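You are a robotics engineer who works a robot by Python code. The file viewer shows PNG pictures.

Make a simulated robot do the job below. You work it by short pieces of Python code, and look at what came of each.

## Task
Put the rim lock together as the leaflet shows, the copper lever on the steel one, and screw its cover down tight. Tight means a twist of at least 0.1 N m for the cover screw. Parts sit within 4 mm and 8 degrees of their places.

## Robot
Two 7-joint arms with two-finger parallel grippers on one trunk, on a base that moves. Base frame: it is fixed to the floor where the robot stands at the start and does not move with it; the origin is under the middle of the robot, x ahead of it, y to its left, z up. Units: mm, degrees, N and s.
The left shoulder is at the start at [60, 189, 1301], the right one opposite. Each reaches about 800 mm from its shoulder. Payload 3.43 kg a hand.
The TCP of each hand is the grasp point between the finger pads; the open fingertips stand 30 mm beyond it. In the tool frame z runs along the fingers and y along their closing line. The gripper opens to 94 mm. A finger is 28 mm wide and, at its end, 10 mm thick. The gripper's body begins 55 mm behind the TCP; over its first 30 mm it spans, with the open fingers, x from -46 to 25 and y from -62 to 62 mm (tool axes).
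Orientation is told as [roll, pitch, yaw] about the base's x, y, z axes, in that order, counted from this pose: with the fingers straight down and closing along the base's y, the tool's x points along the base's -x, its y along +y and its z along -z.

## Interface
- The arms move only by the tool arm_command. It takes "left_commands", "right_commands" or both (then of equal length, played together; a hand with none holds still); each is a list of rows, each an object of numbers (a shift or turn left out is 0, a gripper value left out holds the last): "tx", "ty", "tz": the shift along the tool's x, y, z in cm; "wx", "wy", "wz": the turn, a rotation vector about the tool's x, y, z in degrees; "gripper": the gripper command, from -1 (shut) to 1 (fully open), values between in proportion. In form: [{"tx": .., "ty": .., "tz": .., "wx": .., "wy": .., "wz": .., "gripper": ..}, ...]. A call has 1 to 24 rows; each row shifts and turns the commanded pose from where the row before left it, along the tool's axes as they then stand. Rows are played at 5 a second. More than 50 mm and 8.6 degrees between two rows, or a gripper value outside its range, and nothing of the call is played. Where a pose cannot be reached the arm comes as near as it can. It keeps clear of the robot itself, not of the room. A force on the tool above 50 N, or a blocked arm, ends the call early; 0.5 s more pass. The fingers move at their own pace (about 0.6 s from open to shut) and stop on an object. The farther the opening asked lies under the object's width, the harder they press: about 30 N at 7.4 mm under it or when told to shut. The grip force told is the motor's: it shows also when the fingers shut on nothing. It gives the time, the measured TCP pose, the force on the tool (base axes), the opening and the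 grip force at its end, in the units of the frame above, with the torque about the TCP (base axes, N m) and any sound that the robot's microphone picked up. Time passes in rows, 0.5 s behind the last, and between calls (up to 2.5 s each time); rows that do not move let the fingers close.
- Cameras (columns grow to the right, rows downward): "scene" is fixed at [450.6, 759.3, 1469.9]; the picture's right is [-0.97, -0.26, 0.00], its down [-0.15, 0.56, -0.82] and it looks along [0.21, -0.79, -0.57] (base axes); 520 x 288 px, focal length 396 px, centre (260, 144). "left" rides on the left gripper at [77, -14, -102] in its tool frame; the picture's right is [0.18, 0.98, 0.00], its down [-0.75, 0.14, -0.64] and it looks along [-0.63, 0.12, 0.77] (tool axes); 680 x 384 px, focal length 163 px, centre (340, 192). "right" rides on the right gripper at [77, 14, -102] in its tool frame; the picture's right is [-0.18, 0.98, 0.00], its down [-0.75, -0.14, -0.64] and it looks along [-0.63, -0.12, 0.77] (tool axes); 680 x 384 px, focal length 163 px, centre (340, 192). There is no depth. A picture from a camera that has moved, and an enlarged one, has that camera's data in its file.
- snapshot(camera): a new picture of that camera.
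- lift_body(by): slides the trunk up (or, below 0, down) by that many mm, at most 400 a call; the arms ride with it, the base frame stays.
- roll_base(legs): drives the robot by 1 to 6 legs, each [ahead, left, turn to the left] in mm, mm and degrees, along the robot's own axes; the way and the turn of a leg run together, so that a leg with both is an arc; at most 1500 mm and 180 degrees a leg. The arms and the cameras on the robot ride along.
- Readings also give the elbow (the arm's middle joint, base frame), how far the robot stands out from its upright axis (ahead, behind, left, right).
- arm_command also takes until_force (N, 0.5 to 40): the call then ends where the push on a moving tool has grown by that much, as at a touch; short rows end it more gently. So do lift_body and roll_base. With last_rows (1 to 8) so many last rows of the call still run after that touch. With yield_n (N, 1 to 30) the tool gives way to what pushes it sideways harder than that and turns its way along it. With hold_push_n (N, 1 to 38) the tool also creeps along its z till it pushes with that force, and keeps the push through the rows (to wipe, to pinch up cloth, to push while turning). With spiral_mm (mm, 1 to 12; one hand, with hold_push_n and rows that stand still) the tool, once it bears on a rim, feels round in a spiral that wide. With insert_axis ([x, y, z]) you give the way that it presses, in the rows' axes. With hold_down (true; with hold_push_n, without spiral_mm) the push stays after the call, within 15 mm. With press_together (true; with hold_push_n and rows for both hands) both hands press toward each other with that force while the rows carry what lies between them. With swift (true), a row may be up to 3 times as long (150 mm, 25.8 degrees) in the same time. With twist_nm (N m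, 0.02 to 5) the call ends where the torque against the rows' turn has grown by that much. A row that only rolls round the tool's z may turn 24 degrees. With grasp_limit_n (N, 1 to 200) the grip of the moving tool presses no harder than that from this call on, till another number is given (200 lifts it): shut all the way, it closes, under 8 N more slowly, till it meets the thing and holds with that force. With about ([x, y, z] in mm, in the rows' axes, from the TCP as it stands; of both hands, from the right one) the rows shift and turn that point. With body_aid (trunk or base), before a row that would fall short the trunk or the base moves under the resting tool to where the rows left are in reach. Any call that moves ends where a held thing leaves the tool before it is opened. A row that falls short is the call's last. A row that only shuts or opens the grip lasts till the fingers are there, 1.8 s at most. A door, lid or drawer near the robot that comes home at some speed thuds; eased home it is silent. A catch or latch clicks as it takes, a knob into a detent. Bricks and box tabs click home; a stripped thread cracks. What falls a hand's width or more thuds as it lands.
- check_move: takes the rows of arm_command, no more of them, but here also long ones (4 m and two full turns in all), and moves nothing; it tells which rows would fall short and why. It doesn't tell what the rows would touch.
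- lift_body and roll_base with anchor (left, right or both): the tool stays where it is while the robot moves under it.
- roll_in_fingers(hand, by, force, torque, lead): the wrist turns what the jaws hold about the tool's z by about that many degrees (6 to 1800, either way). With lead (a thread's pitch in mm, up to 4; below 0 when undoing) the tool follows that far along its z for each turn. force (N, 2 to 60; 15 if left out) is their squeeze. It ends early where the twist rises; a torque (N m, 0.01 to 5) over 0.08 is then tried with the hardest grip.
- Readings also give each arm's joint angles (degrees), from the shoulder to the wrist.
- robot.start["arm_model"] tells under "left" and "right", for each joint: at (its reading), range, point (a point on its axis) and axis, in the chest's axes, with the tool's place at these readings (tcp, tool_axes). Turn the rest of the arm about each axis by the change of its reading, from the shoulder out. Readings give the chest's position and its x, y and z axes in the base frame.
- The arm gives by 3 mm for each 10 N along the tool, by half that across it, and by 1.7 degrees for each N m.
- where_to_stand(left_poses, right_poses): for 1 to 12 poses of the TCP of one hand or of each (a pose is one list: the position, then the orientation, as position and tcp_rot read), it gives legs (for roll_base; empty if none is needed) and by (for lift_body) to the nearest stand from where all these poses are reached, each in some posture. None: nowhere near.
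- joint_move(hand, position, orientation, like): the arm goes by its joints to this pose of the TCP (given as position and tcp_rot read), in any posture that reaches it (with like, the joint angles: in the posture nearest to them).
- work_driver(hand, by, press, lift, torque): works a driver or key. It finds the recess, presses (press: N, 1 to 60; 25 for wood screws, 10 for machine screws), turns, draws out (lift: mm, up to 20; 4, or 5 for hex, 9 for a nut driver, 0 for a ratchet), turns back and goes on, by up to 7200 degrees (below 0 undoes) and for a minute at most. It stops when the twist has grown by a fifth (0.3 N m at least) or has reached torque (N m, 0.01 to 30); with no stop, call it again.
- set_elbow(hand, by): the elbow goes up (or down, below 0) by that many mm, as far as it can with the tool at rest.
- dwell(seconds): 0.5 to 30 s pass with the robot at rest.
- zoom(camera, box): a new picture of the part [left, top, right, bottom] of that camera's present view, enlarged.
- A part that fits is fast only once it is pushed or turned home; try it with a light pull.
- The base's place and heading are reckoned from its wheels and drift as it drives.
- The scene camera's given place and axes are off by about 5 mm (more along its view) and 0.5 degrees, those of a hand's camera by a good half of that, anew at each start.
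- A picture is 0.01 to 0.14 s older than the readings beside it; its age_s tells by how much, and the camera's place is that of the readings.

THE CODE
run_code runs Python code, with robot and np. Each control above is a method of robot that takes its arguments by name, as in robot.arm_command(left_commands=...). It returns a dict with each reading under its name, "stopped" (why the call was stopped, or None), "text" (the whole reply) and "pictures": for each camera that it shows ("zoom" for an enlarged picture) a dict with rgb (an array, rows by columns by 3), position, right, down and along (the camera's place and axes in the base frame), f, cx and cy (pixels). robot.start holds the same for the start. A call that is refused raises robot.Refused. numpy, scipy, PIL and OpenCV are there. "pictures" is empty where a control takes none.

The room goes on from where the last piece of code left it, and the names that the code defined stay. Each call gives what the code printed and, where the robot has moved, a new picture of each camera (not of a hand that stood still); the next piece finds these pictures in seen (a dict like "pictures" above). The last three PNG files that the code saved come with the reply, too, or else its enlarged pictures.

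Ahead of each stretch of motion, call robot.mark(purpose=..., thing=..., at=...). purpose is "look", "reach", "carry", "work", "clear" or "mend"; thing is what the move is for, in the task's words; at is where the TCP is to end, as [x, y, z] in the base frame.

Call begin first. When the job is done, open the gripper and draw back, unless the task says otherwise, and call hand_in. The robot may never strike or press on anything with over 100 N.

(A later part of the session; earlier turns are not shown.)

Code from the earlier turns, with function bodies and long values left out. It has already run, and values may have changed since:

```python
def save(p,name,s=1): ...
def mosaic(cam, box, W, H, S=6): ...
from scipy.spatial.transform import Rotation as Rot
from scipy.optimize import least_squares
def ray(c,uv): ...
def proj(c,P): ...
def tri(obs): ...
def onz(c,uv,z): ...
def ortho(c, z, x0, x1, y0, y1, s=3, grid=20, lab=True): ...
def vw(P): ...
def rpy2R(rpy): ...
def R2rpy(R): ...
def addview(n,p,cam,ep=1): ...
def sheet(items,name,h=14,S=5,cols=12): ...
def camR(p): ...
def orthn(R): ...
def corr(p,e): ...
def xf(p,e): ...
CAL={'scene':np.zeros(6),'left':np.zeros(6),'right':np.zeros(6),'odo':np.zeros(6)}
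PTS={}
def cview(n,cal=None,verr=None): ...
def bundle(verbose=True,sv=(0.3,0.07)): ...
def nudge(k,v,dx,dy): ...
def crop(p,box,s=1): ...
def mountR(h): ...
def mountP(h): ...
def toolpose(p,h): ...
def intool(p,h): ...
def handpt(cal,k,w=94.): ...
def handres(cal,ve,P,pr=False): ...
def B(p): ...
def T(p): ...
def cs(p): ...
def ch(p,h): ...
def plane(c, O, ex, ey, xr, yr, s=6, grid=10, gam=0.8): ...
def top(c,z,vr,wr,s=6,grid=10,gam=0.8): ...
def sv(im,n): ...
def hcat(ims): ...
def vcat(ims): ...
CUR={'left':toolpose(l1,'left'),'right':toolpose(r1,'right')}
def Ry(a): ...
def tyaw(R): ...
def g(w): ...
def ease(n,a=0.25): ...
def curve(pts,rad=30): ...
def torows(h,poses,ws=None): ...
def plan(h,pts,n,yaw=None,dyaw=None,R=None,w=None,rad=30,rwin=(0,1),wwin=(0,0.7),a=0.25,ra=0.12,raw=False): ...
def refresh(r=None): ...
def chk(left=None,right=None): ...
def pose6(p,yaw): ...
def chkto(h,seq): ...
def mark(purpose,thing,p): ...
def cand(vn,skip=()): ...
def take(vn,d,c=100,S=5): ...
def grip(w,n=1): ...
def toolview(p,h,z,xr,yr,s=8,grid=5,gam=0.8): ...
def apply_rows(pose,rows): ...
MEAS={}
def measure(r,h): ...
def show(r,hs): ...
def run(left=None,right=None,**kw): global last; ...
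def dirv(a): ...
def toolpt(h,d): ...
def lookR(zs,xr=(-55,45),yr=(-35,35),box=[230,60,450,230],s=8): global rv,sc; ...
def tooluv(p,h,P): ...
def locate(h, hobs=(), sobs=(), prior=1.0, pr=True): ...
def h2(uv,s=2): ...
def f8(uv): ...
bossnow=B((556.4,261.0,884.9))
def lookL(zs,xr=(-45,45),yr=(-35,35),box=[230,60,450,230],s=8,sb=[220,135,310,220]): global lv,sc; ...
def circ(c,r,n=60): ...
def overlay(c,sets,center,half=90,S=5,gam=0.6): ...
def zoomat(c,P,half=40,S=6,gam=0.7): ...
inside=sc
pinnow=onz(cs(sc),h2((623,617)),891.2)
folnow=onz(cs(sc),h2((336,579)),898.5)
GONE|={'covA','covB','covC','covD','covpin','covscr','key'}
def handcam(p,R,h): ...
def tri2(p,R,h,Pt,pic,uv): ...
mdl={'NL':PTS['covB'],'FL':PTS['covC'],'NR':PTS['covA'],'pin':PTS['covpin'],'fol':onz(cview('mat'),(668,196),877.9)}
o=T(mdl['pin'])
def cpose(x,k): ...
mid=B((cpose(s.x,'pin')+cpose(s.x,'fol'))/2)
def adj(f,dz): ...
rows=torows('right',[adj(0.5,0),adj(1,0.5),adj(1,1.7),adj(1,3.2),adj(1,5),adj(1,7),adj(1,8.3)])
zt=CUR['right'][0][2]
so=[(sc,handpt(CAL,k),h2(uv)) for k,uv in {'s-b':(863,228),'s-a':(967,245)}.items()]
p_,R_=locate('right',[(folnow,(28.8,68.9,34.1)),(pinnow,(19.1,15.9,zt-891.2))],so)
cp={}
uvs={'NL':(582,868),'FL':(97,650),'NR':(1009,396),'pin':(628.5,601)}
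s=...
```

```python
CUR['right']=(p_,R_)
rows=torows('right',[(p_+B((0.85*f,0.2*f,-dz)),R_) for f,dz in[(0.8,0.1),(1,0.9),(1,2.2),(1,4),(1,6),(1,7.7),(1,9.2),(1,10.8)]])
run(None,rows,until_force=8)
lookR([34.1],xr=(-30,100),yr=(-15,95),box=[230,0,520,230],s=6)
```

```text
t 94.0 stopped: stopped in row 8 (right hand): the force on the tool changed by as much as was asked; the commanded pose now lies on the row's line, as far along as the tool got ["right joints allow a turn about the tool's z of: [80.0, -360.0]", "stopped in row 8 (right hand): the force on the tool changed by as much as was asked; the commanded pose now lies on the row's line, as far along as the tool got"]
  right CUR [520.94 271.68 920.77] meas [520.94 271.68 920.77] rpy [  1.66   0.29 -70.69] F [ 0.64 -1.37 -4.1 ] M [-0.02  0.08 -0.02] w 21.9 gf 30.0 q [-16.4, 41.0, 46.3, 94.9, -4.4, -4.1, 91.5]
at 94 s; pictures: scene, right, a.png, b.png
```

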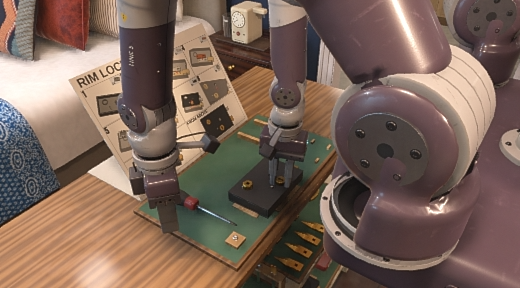

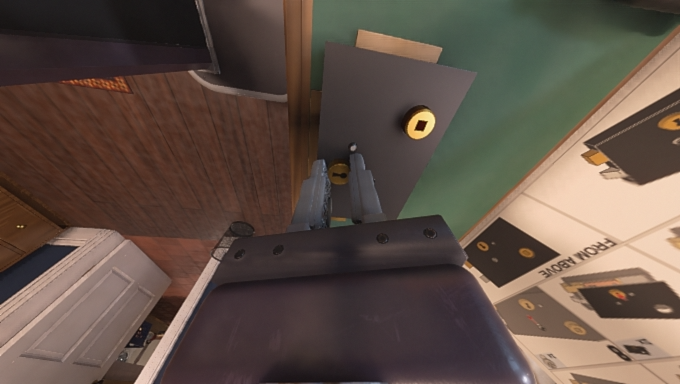

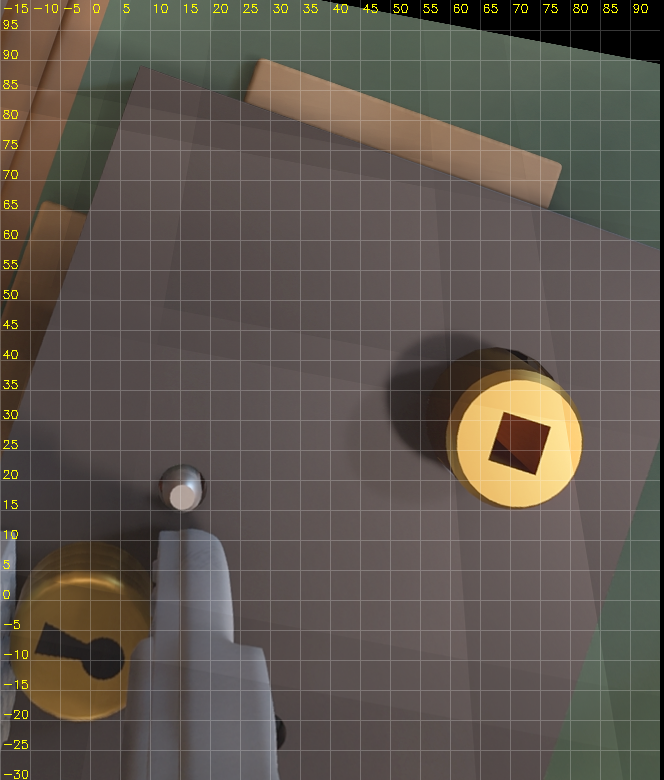

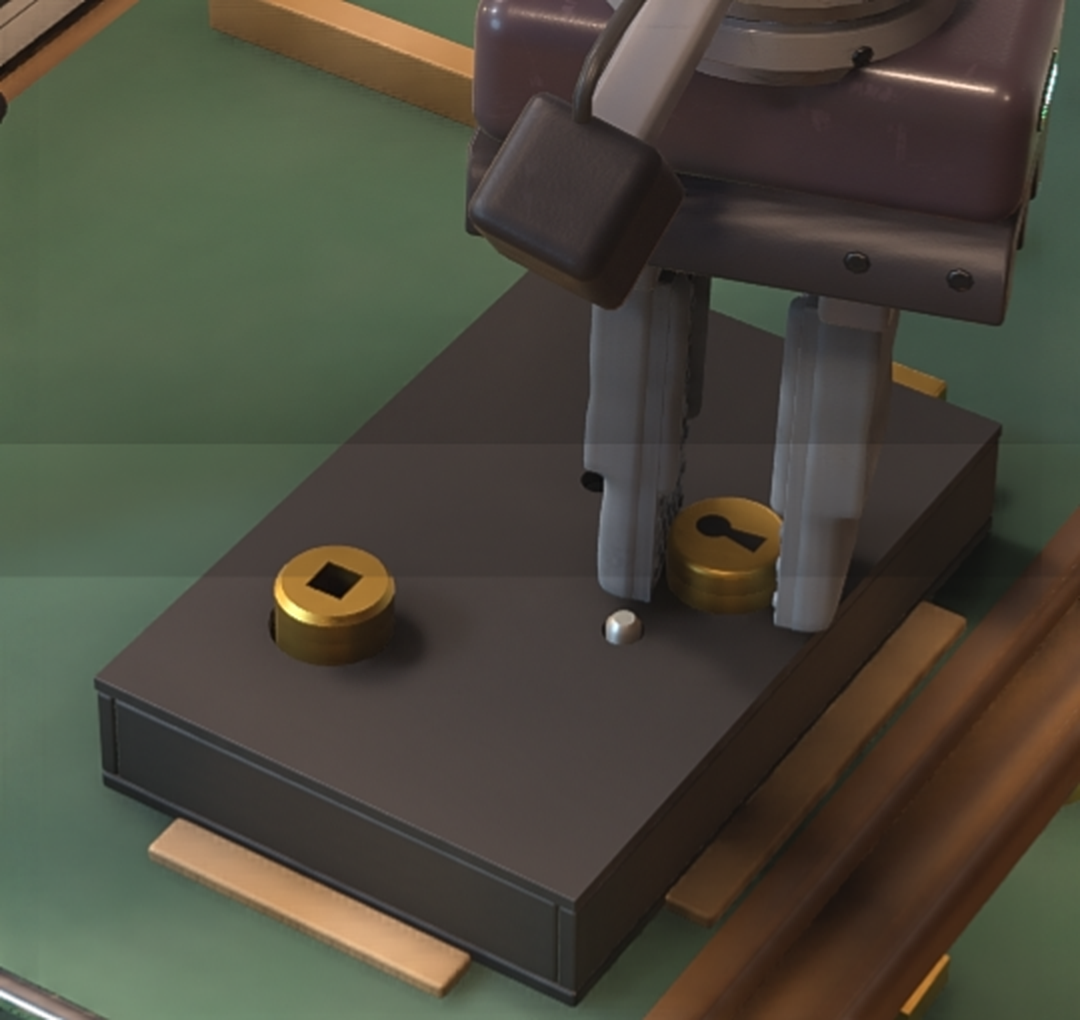

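```python
p=T(CUR['right'][0])
mark('clear','cover',(540,-10,1010))
run(None,[{'tz':0.05},{'gripper':g(30)}])
mark('reach','cover screw',(520.9,445.8,901.5))
Rr=plan('right',[(p[0],p[1],990),(540,-10,1010)],14,yaw=-70,rad=40,rwin=(0.3,1))
Lr=[{} for _ in range(5)]+plan('left',[(523,450,965),(520.9,445.8,918)],9,yaw=70,rad=35)
run(Lr,Rr)
zt=CUR['left'][0][2]
lookL([zt-875.8,zt-869.1],xr=(-25,35),yr=(-25,25),s=12,sb=[210,135,310,255])
```

```text
t 94.8 stopped: None ["right joints allow a turn about the tool's z of: [80.0, -360.0]"]
  right CUR [520.72 271.49 920.25] meas [520.19 271.01 920.19] rpy [  1.6    0.27 -70.64] F [-0.11 -0.66 -0.3 ] M [0.01 0.03 0.  ] w 30.1 gf 0.0 q [-16.5, 41.3, 46.1, 94.8, -4.7, -3.9, 91.9]
t 97.5 stopped: None ["right hand out of reach, approached as far as the arm can: row 10 (row 10: the arm can't take that pose from this posture; short by 26.0 mm and 0.0 degrees)", "left joints allow a turn about the tool's z of: [250.0, -250.0]", "right joints allow a turn about the tool's z of: [90.0, -360.0]"]
  left CUR [537.42 470.1  970.19] meas [537.42 470.1  970.19] rpy [ 0.12  0.03 61.55] F [-0.38  0.2   1.  ] M [-0.01  0.05  0.03] w 23.9 gf 0.0 q [-17.2, 34.7, 41.3, 98.2, -1.2, 5.7, 79.9]
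  right CUR [ 534.06   97.11 1002.29] meas [ 534.06   97.11 1002.29] rpy [  1.02  -0.16 -70.52] F [-0.49  0.58 -0.4 ] M [ 0.    0.   -0.01] w 30.1 gf 0.0 q [17.1, 53.6, -5.0, 131.0, -35.5, -0.9, 89.0]
at 97 s; pictures: scene, right, left, a.png, b.png
```

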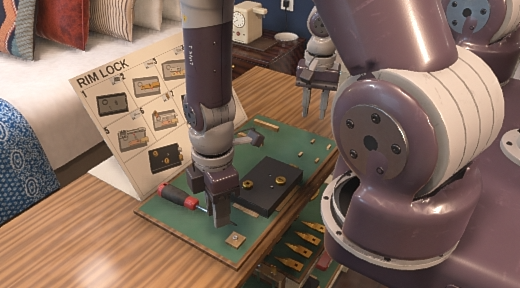

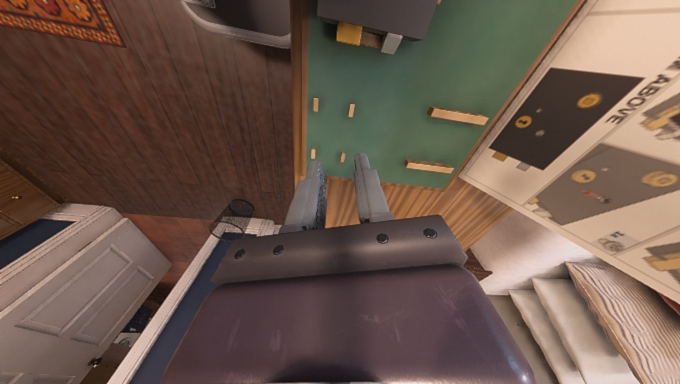

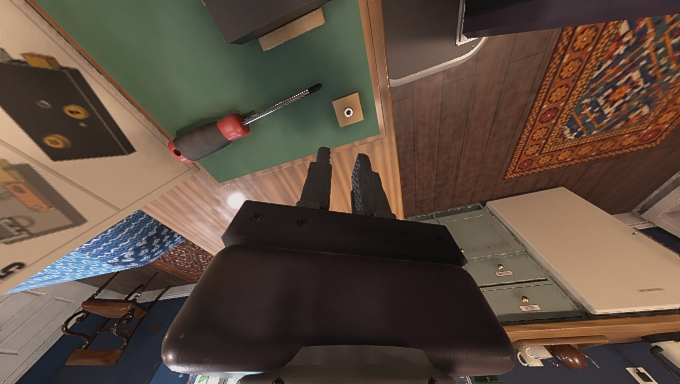

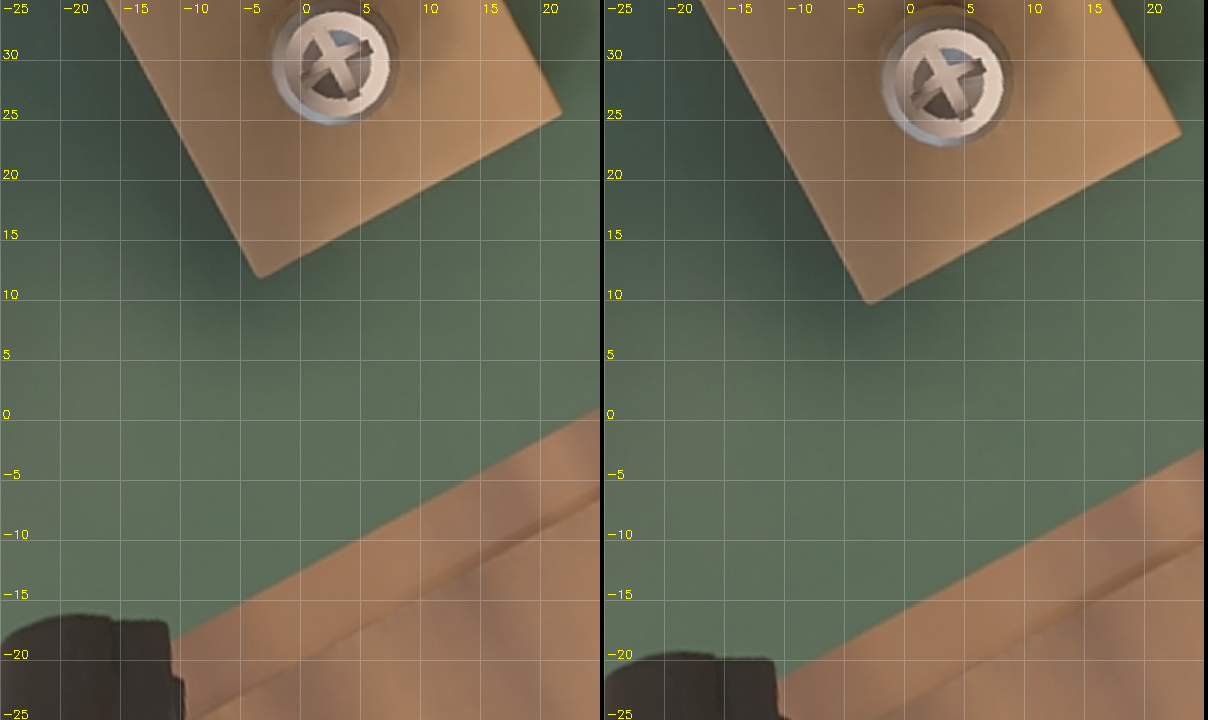

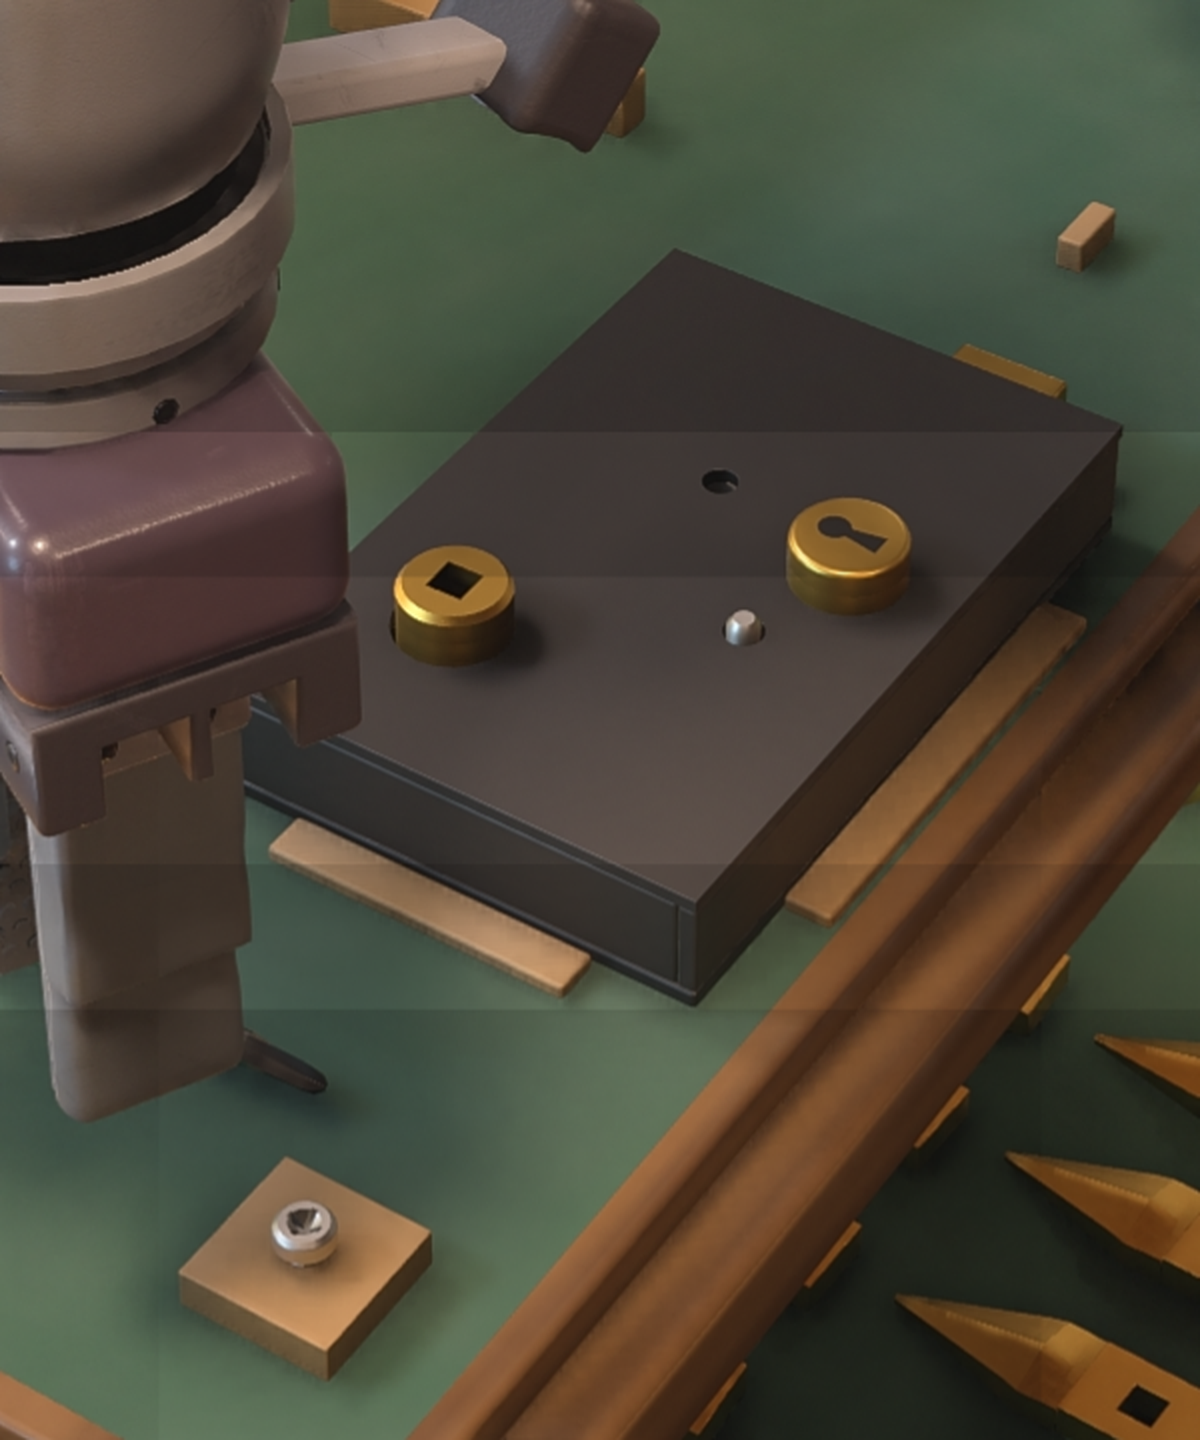

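```python
r9=mosaic('right',[290,0,460,70],680,384);save(r9,'a.png')
covered=sc
ps=toolpt('left',(29.6,3.1,zt-875.8));print(ps)
Lr=plan('left',[(ps[0]+1,ps[1]+1,950),(ps[0],ps[1],917)],8,yaw=70,rad=25,a=0.35)
Rr=plan('right',[(590,70,1005),(600,-20,1010)],8,yaw=-70,rad=40,a=0.35)
chk(Lr,Rr)
```

```text
[520.4  445.6  875.82]
right hand would fall short: row 1, 2, 3, 4, 5, 6, 7, 8 (row 1: the arm can't take that pose from this posture; short by 4.0 mm and 0.0 degrees; another posture of the arm reaches the last pose; with body_aid the robot looks for a place from which the rows are in reach)
at 97 s; pictures: scene, a.png
```

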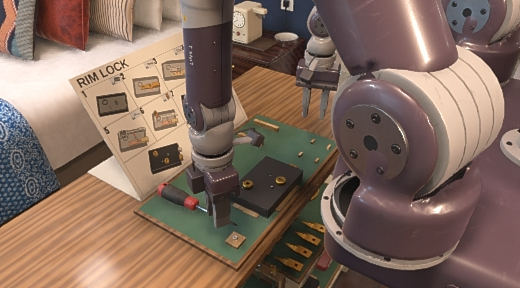

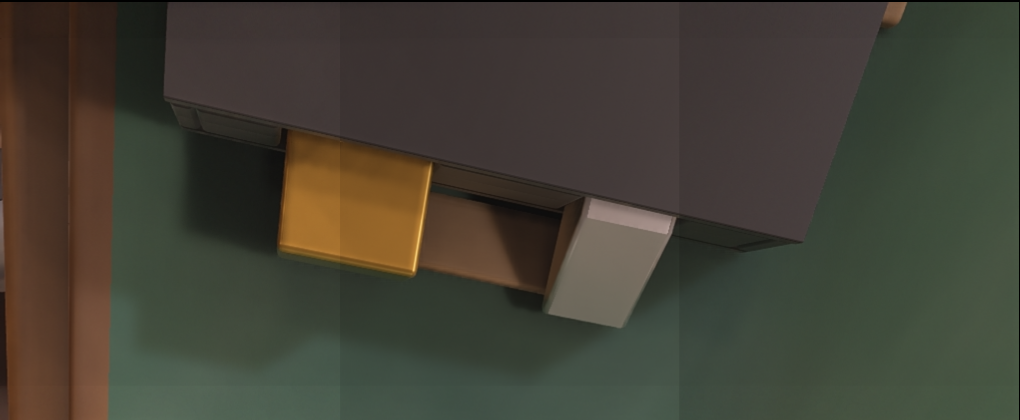

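```python
mark('clear','cover',(600,-20,1020))
last=robot.joint_move(hand='right',position=[float(x) for x in B((600,-20,1020))],orientation=[0,0,-87.3],like=[29,42,27,89,0,22,41])
measure(last,'right');CUR['right']=MEAS['right'];measure(last,'left');show(last,['right','left'])
mark('reach','cover screw',(ps[0],ps[1],901.5))
run(Lr)
zt=CUR['left'][0][2]
lookL([zt-875.8,zt-869.1],xr=(-25,35),yr=(-25,25),s=12,sb=[190,200,280,255])
```

```text
t 99.1 stopped: None []
  right CUR [ 600.31  -19.46 1020.06] meas [ 600.31  -19.46 1020.06] rpy [ -0.25   0.11 -70.04] F [-0.07 -0.13  0.7 ] M [ 0.02 -0.   -0.03] w 30.1 gf 0.0 q [29.4, 61.6, -13.7, 109.3, -0.4, 22.8, 40.9]
  left CUR [537.42 470.1  970.19] meas [537.43 469.82 970.34] rpy [ 0.12  0.04 61.5 ] F [-0.16 -0.15  0.5 ] M [ 0.02  0.02 -0.01] w 23.9 gf 0.0 q [-17.2, 34.7, 41.3, 98.3, -0.9, 5.7, 79.4]
t 101.3 stopped: None ["left joints allow a turn about the tool's z of: [360.0, -240.0]"]
  left CUR [520.44 445.44 916.82] meas [520.52 445.05 916.41] rpy [-0.47  0.05 69.82] F [-0.32 -0.31 -0.2 ] M [0. 0. 0.] w 23.9 gf 0.0 q [-22.3, 39.8, 50.7, 87.4, 1.2, 1.5, 90.8]
at 101 s; pictures: scene, right, left, a.png, b.png
```

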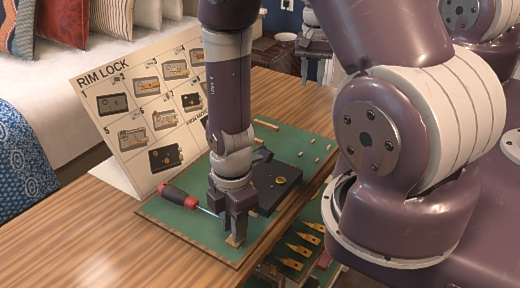

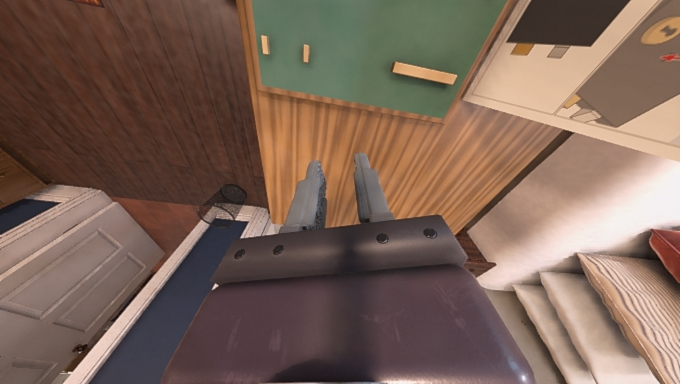

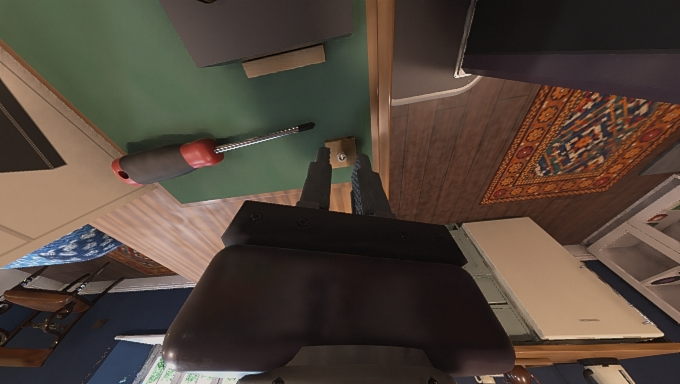

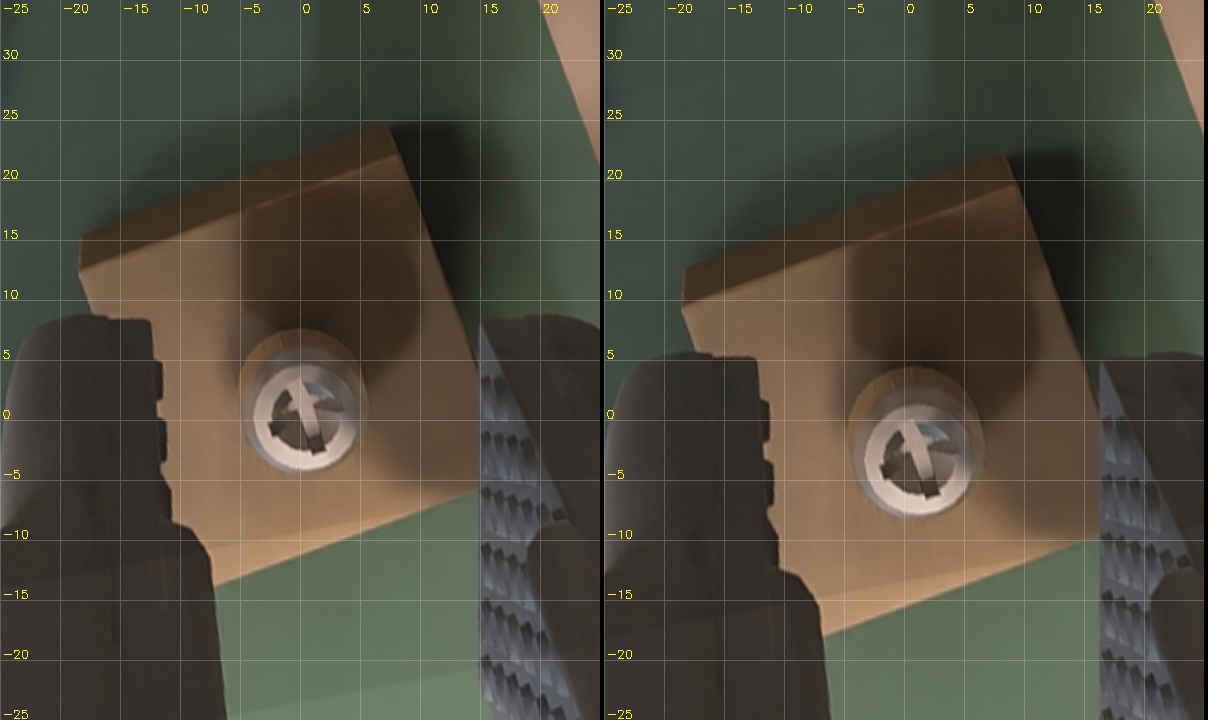

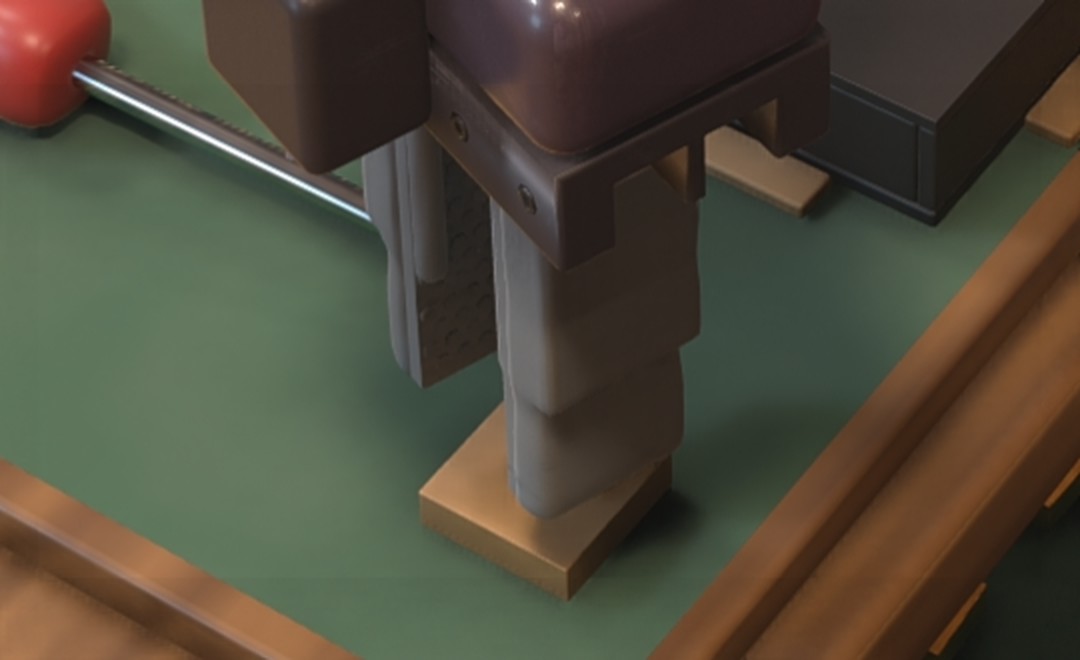

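```python
p=T(CUR['left'][0]+MEAS['left'][1]@np.array([0.4,0.4,41.0]));print(p)
CUR['left']=(CUR['left'][0],MEAS['left'][1])
rows=plan('left',[(p[0],p[1],901.5)],5,yaw=70,w=18,a=0.4)+grip(0)
chk(rows);run(rows)
zt=CUR['left'][0][2];ZS=zt-875.8
lookL([zt-875.8,zt-869.1],xr=(-25,35),yr=(-25,25),s=12,sb=[190,200,280,255])
```

```text
[520.22 445.05 875.82]
every row is in reach
t 103.6 stopped: None ["left joints allow a turn about the tool's z of: [360.0, -240.0]"]
  left CUR [520.27 445.24 901.86] meas [520.39 445.7  902.7 ] rpy [ 0.63  0.19 70.21] F [-0.36 -0.53 -0.4 ] M [-0.   -0.03 -0.02] w 9.6 gf 30.3 q [-22.2, 40.7, 55.0, 81.1, 1.5, 3.7, 91.0]
at 104 s; pictures: scene, left, a.png, b.png
```

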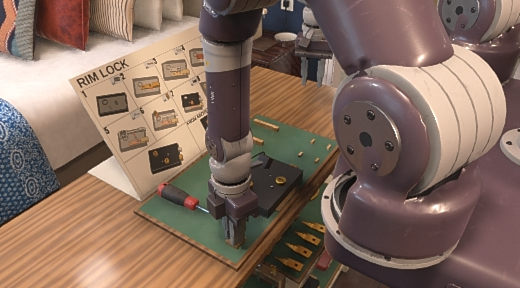

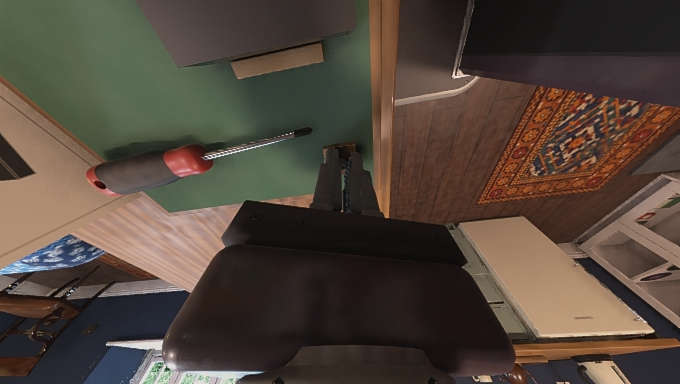

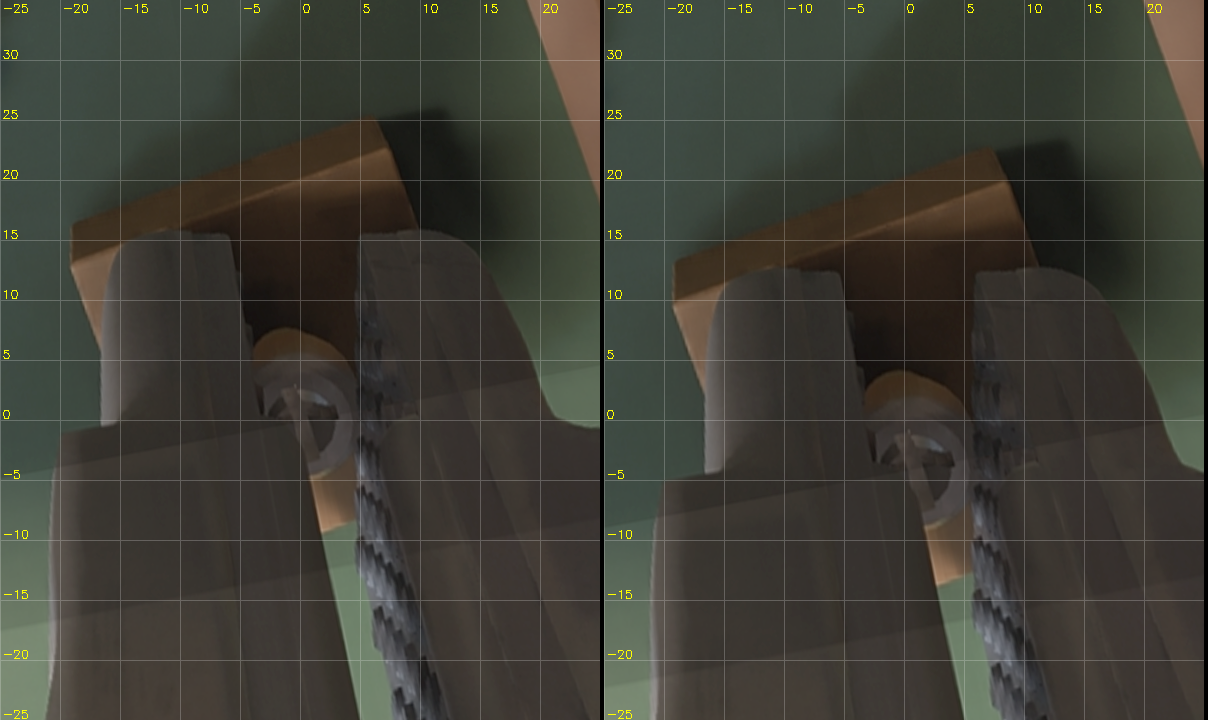

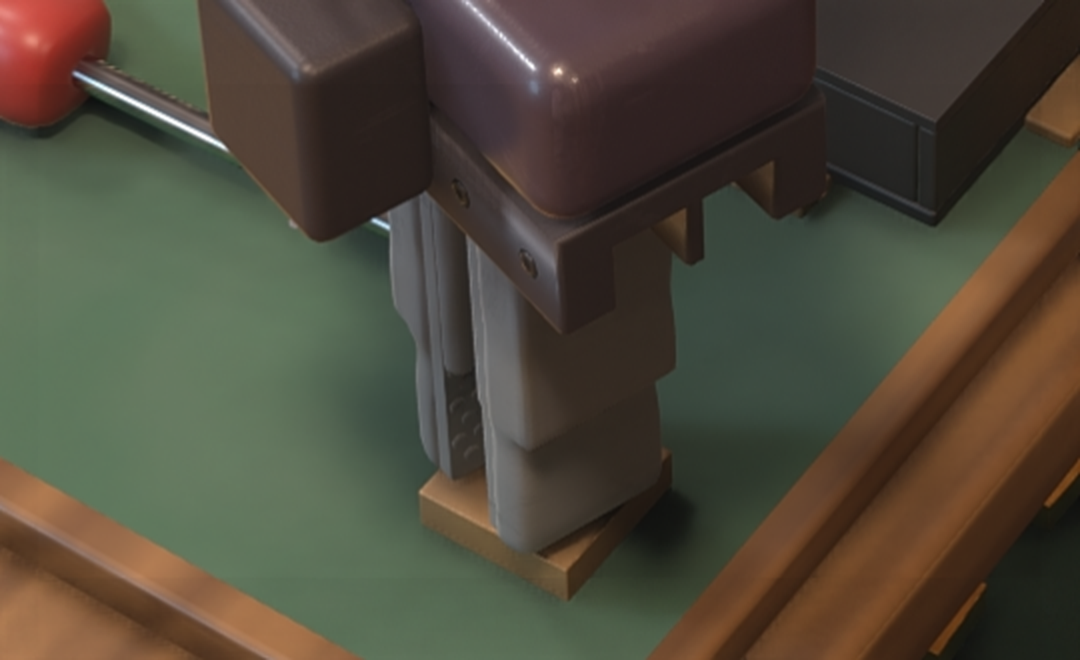

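```python
CUR['left']=(CUR['left'][0],MEAS['left'][1])
p=T(CUR['left'][0])
hole=onz(cs(covered),h2((720,481.5)),887.0);print(T(hole))
GONE|={'screw'}
mark('carry','cover screw',(556.4,261,925))
rows=plan('left',[(p[0],p[1],968),(556.4,261,968),(556.4,261,932)],17,yaw=116,rad=30,rwin=(0.2,0.9),a=0.35)
res=robot.check_move(left_commands=rows)['text'];print(res)
if res.startswith('every'):
    run(rows)
    zt=CUR['left'][0][2]
    lookL([ZS,zt-887],xr=(-25,35),yr=(-25,25),s=12,box=[180,60,520,240])
```

```text
[556.53 260.33 887.  ]
every row is in reach
t 107.3 stopped: None ["left joints allow a turn about the tool's z of: [330.0, -10.0]"]
  left CUR [556.78 263.91 931.37] meas [556.78 263.91 931.37] rpy [ -0.28   0.22 115.82] F [-0.27  0.54 -0.5 ] M [-0.04 -0.02  0.02] w 9.6 gf 30.3 q [-43.1, 53.2, 37.4, 63.2, -0.3, 25.8, 159.1]
at 107 s; pictures: scene, left, a.png, b.png
```

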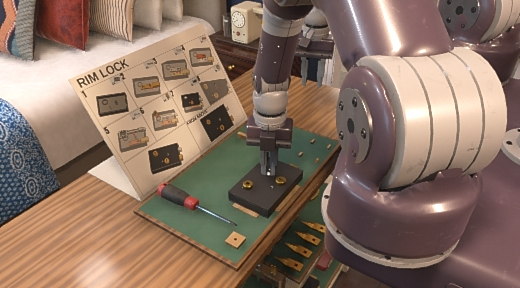

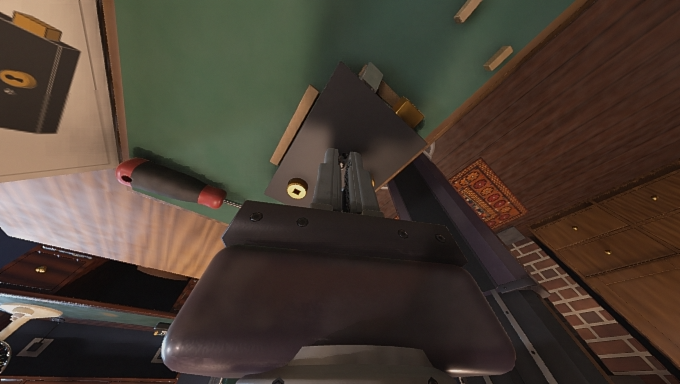

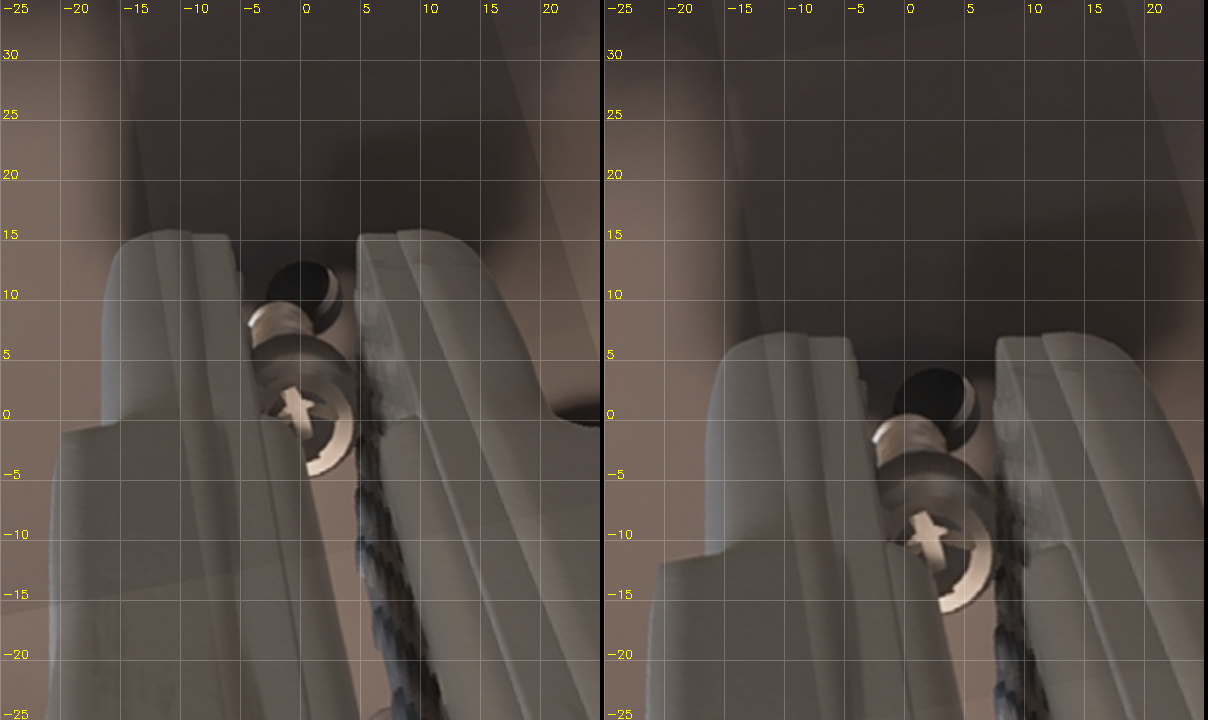

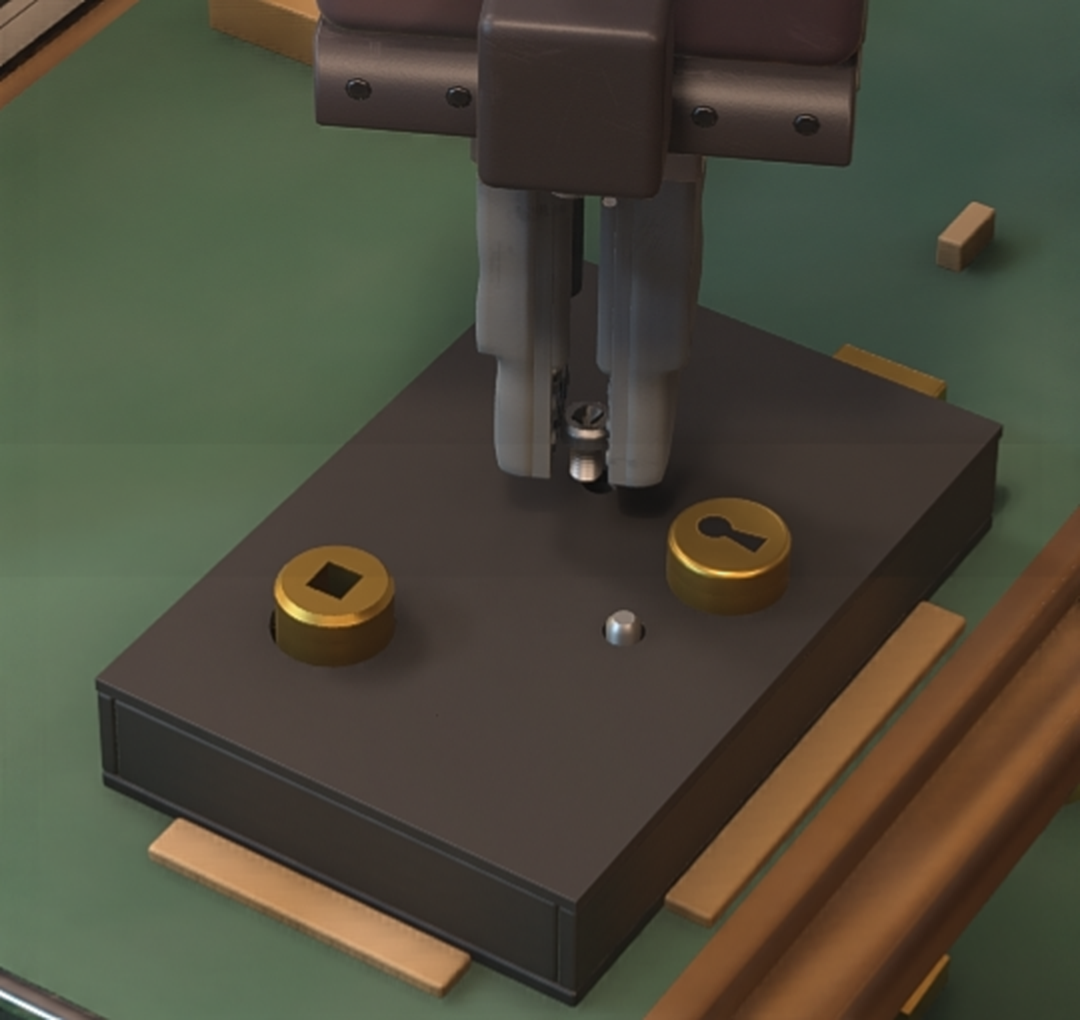

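```python
def backscr(k): q=handpt(CAL,k).copy();q[0]*=-1;return q
so=[(sc,backscr(k),h2(uv)) for k,uv in {'s+a':(805,124),'s+b':(704,116),'s-b':(458,96),'s-a':(357,89)}.items()]
p_,R_=locate('left',[(hole,(0.7,2.7,zt-887))],so)
Ph,e=tri2(p_,R_,'left',(-0.3,0.1,ZS),sc,h2((587.5,416)));print('head',R_.T@(Ph-p_),e)
Pt,e=tri2(p_,R_,'left',(9.9,-1.7,ZS),sc,h2((585,482)));print('tip front',R_.T@(Pt-p_),e)
print('hole',R_.T@(hole-p_),'boss',R_.T@(bossnow-p_))
cl=corr(intool(lv,'left'),CAL['left'])
hd=R_.T@(Ph-p_)
sets=[(circ(hd,4.2,30),(255,0,0)),(circ(hd+[0,0,4.2],5.3,30),(255,0,0)),(circ(hd+[0,0,14.2],2.8,20),(255,255,0)),((circ(hole,3.6,30)-p_)@R_,(0,255,255)),((circ(bossnow,3.0,30)-p_)@R_,(0,255,0))]
sv(hcat([overlay(cl,sets,np.array([0,0,36.]),70,6),overlay(cs(sc),[(P@R_.T+p_,c) for P,c in sets],p_+R_@np.array([0,0,36.]),35,12)]),'a.png')
```

```text
located [557.95 262.79 930.07] [ -0.27   0.24 115.82] res [ 0.2 -0.3  0.2 -0.1 -0.2 -0.1  0.   0.3  0.4 -0.2]
head [-0.16  0.05 25.82] [0.02 0.02]
tip front [ 1.08 -0.04 43.19] [0.26 0.26]
hole [ 1.42  2.55 43.07] boss [ 0.75  2.39 45.16]
at 107 s; pictures: a.png
```

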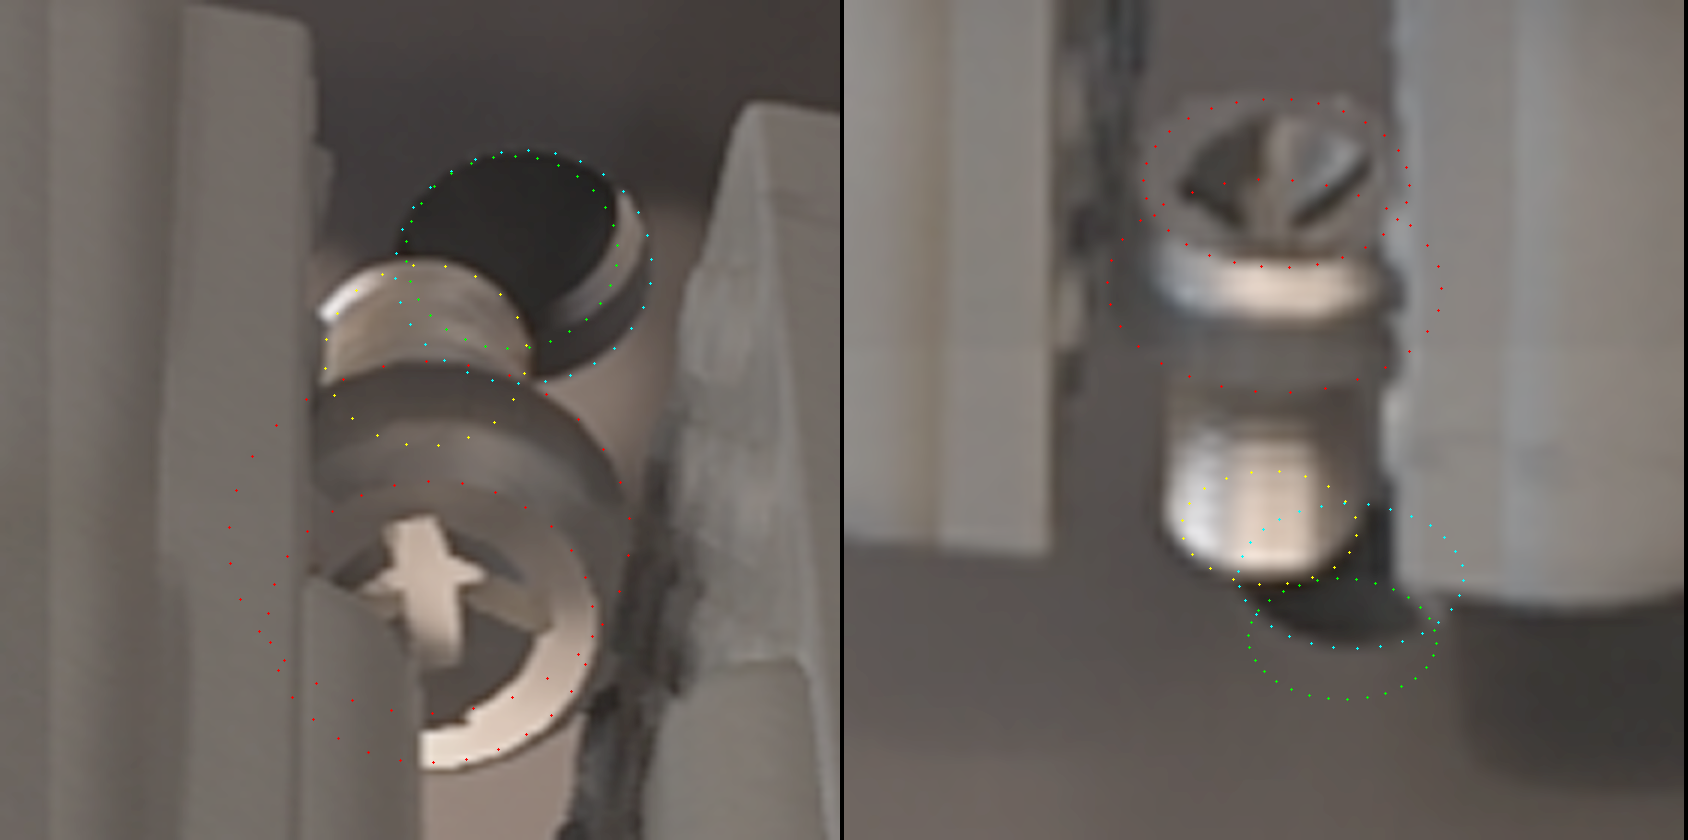

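```python
CUR['left']=(p_,R_)
Rl=Ry(115.8)
tgt=(bossnow*2+hole)/3
tip0=p_+R_@np.array([0,-0.1,40])
poses=[]
for f,dz in[(0.55,0.2),(0.97,0.7),(0.97,1.5),(0.97,2.6),(0.97,3.8),(0.97,5),(0.97,6.2),(0.97,7.4),(0.97,8.4)]:
    Q=orthn(R_*(1-f)+Rl*f);t=tip0+(tgt-tip0)*[f,f,0]-[0,0,dz];poses.append((t-Q@np.array([0,-0.1,40]),Q))
run(torows('left',poses),until_force=3)
zt=CUR['left'][0][2]
lookL([ZS,zt-887],xr=(-25,35),yr=(-25,25),s=12,box=[180,60,520,240])
```

```text
t 109.5 stopped: None ["left joints allow a turn about the tool's z of: [330.0, -10.0]"]
  left CUR [556.28 260.65 922.35] meas [556.   260.3  923.95] rpy [ -0.24   0.26 115.71] F [ 1.54 -0.25  0.6 ] M [ 0.03 -0.02  0.01] w 9.6 gf 30.2 q [-43.5, 54.7, 37.1, 62.1, -0.4, 25.7, 159.6]
at 109 s; pictures: scene, left, a.png, b.png
```

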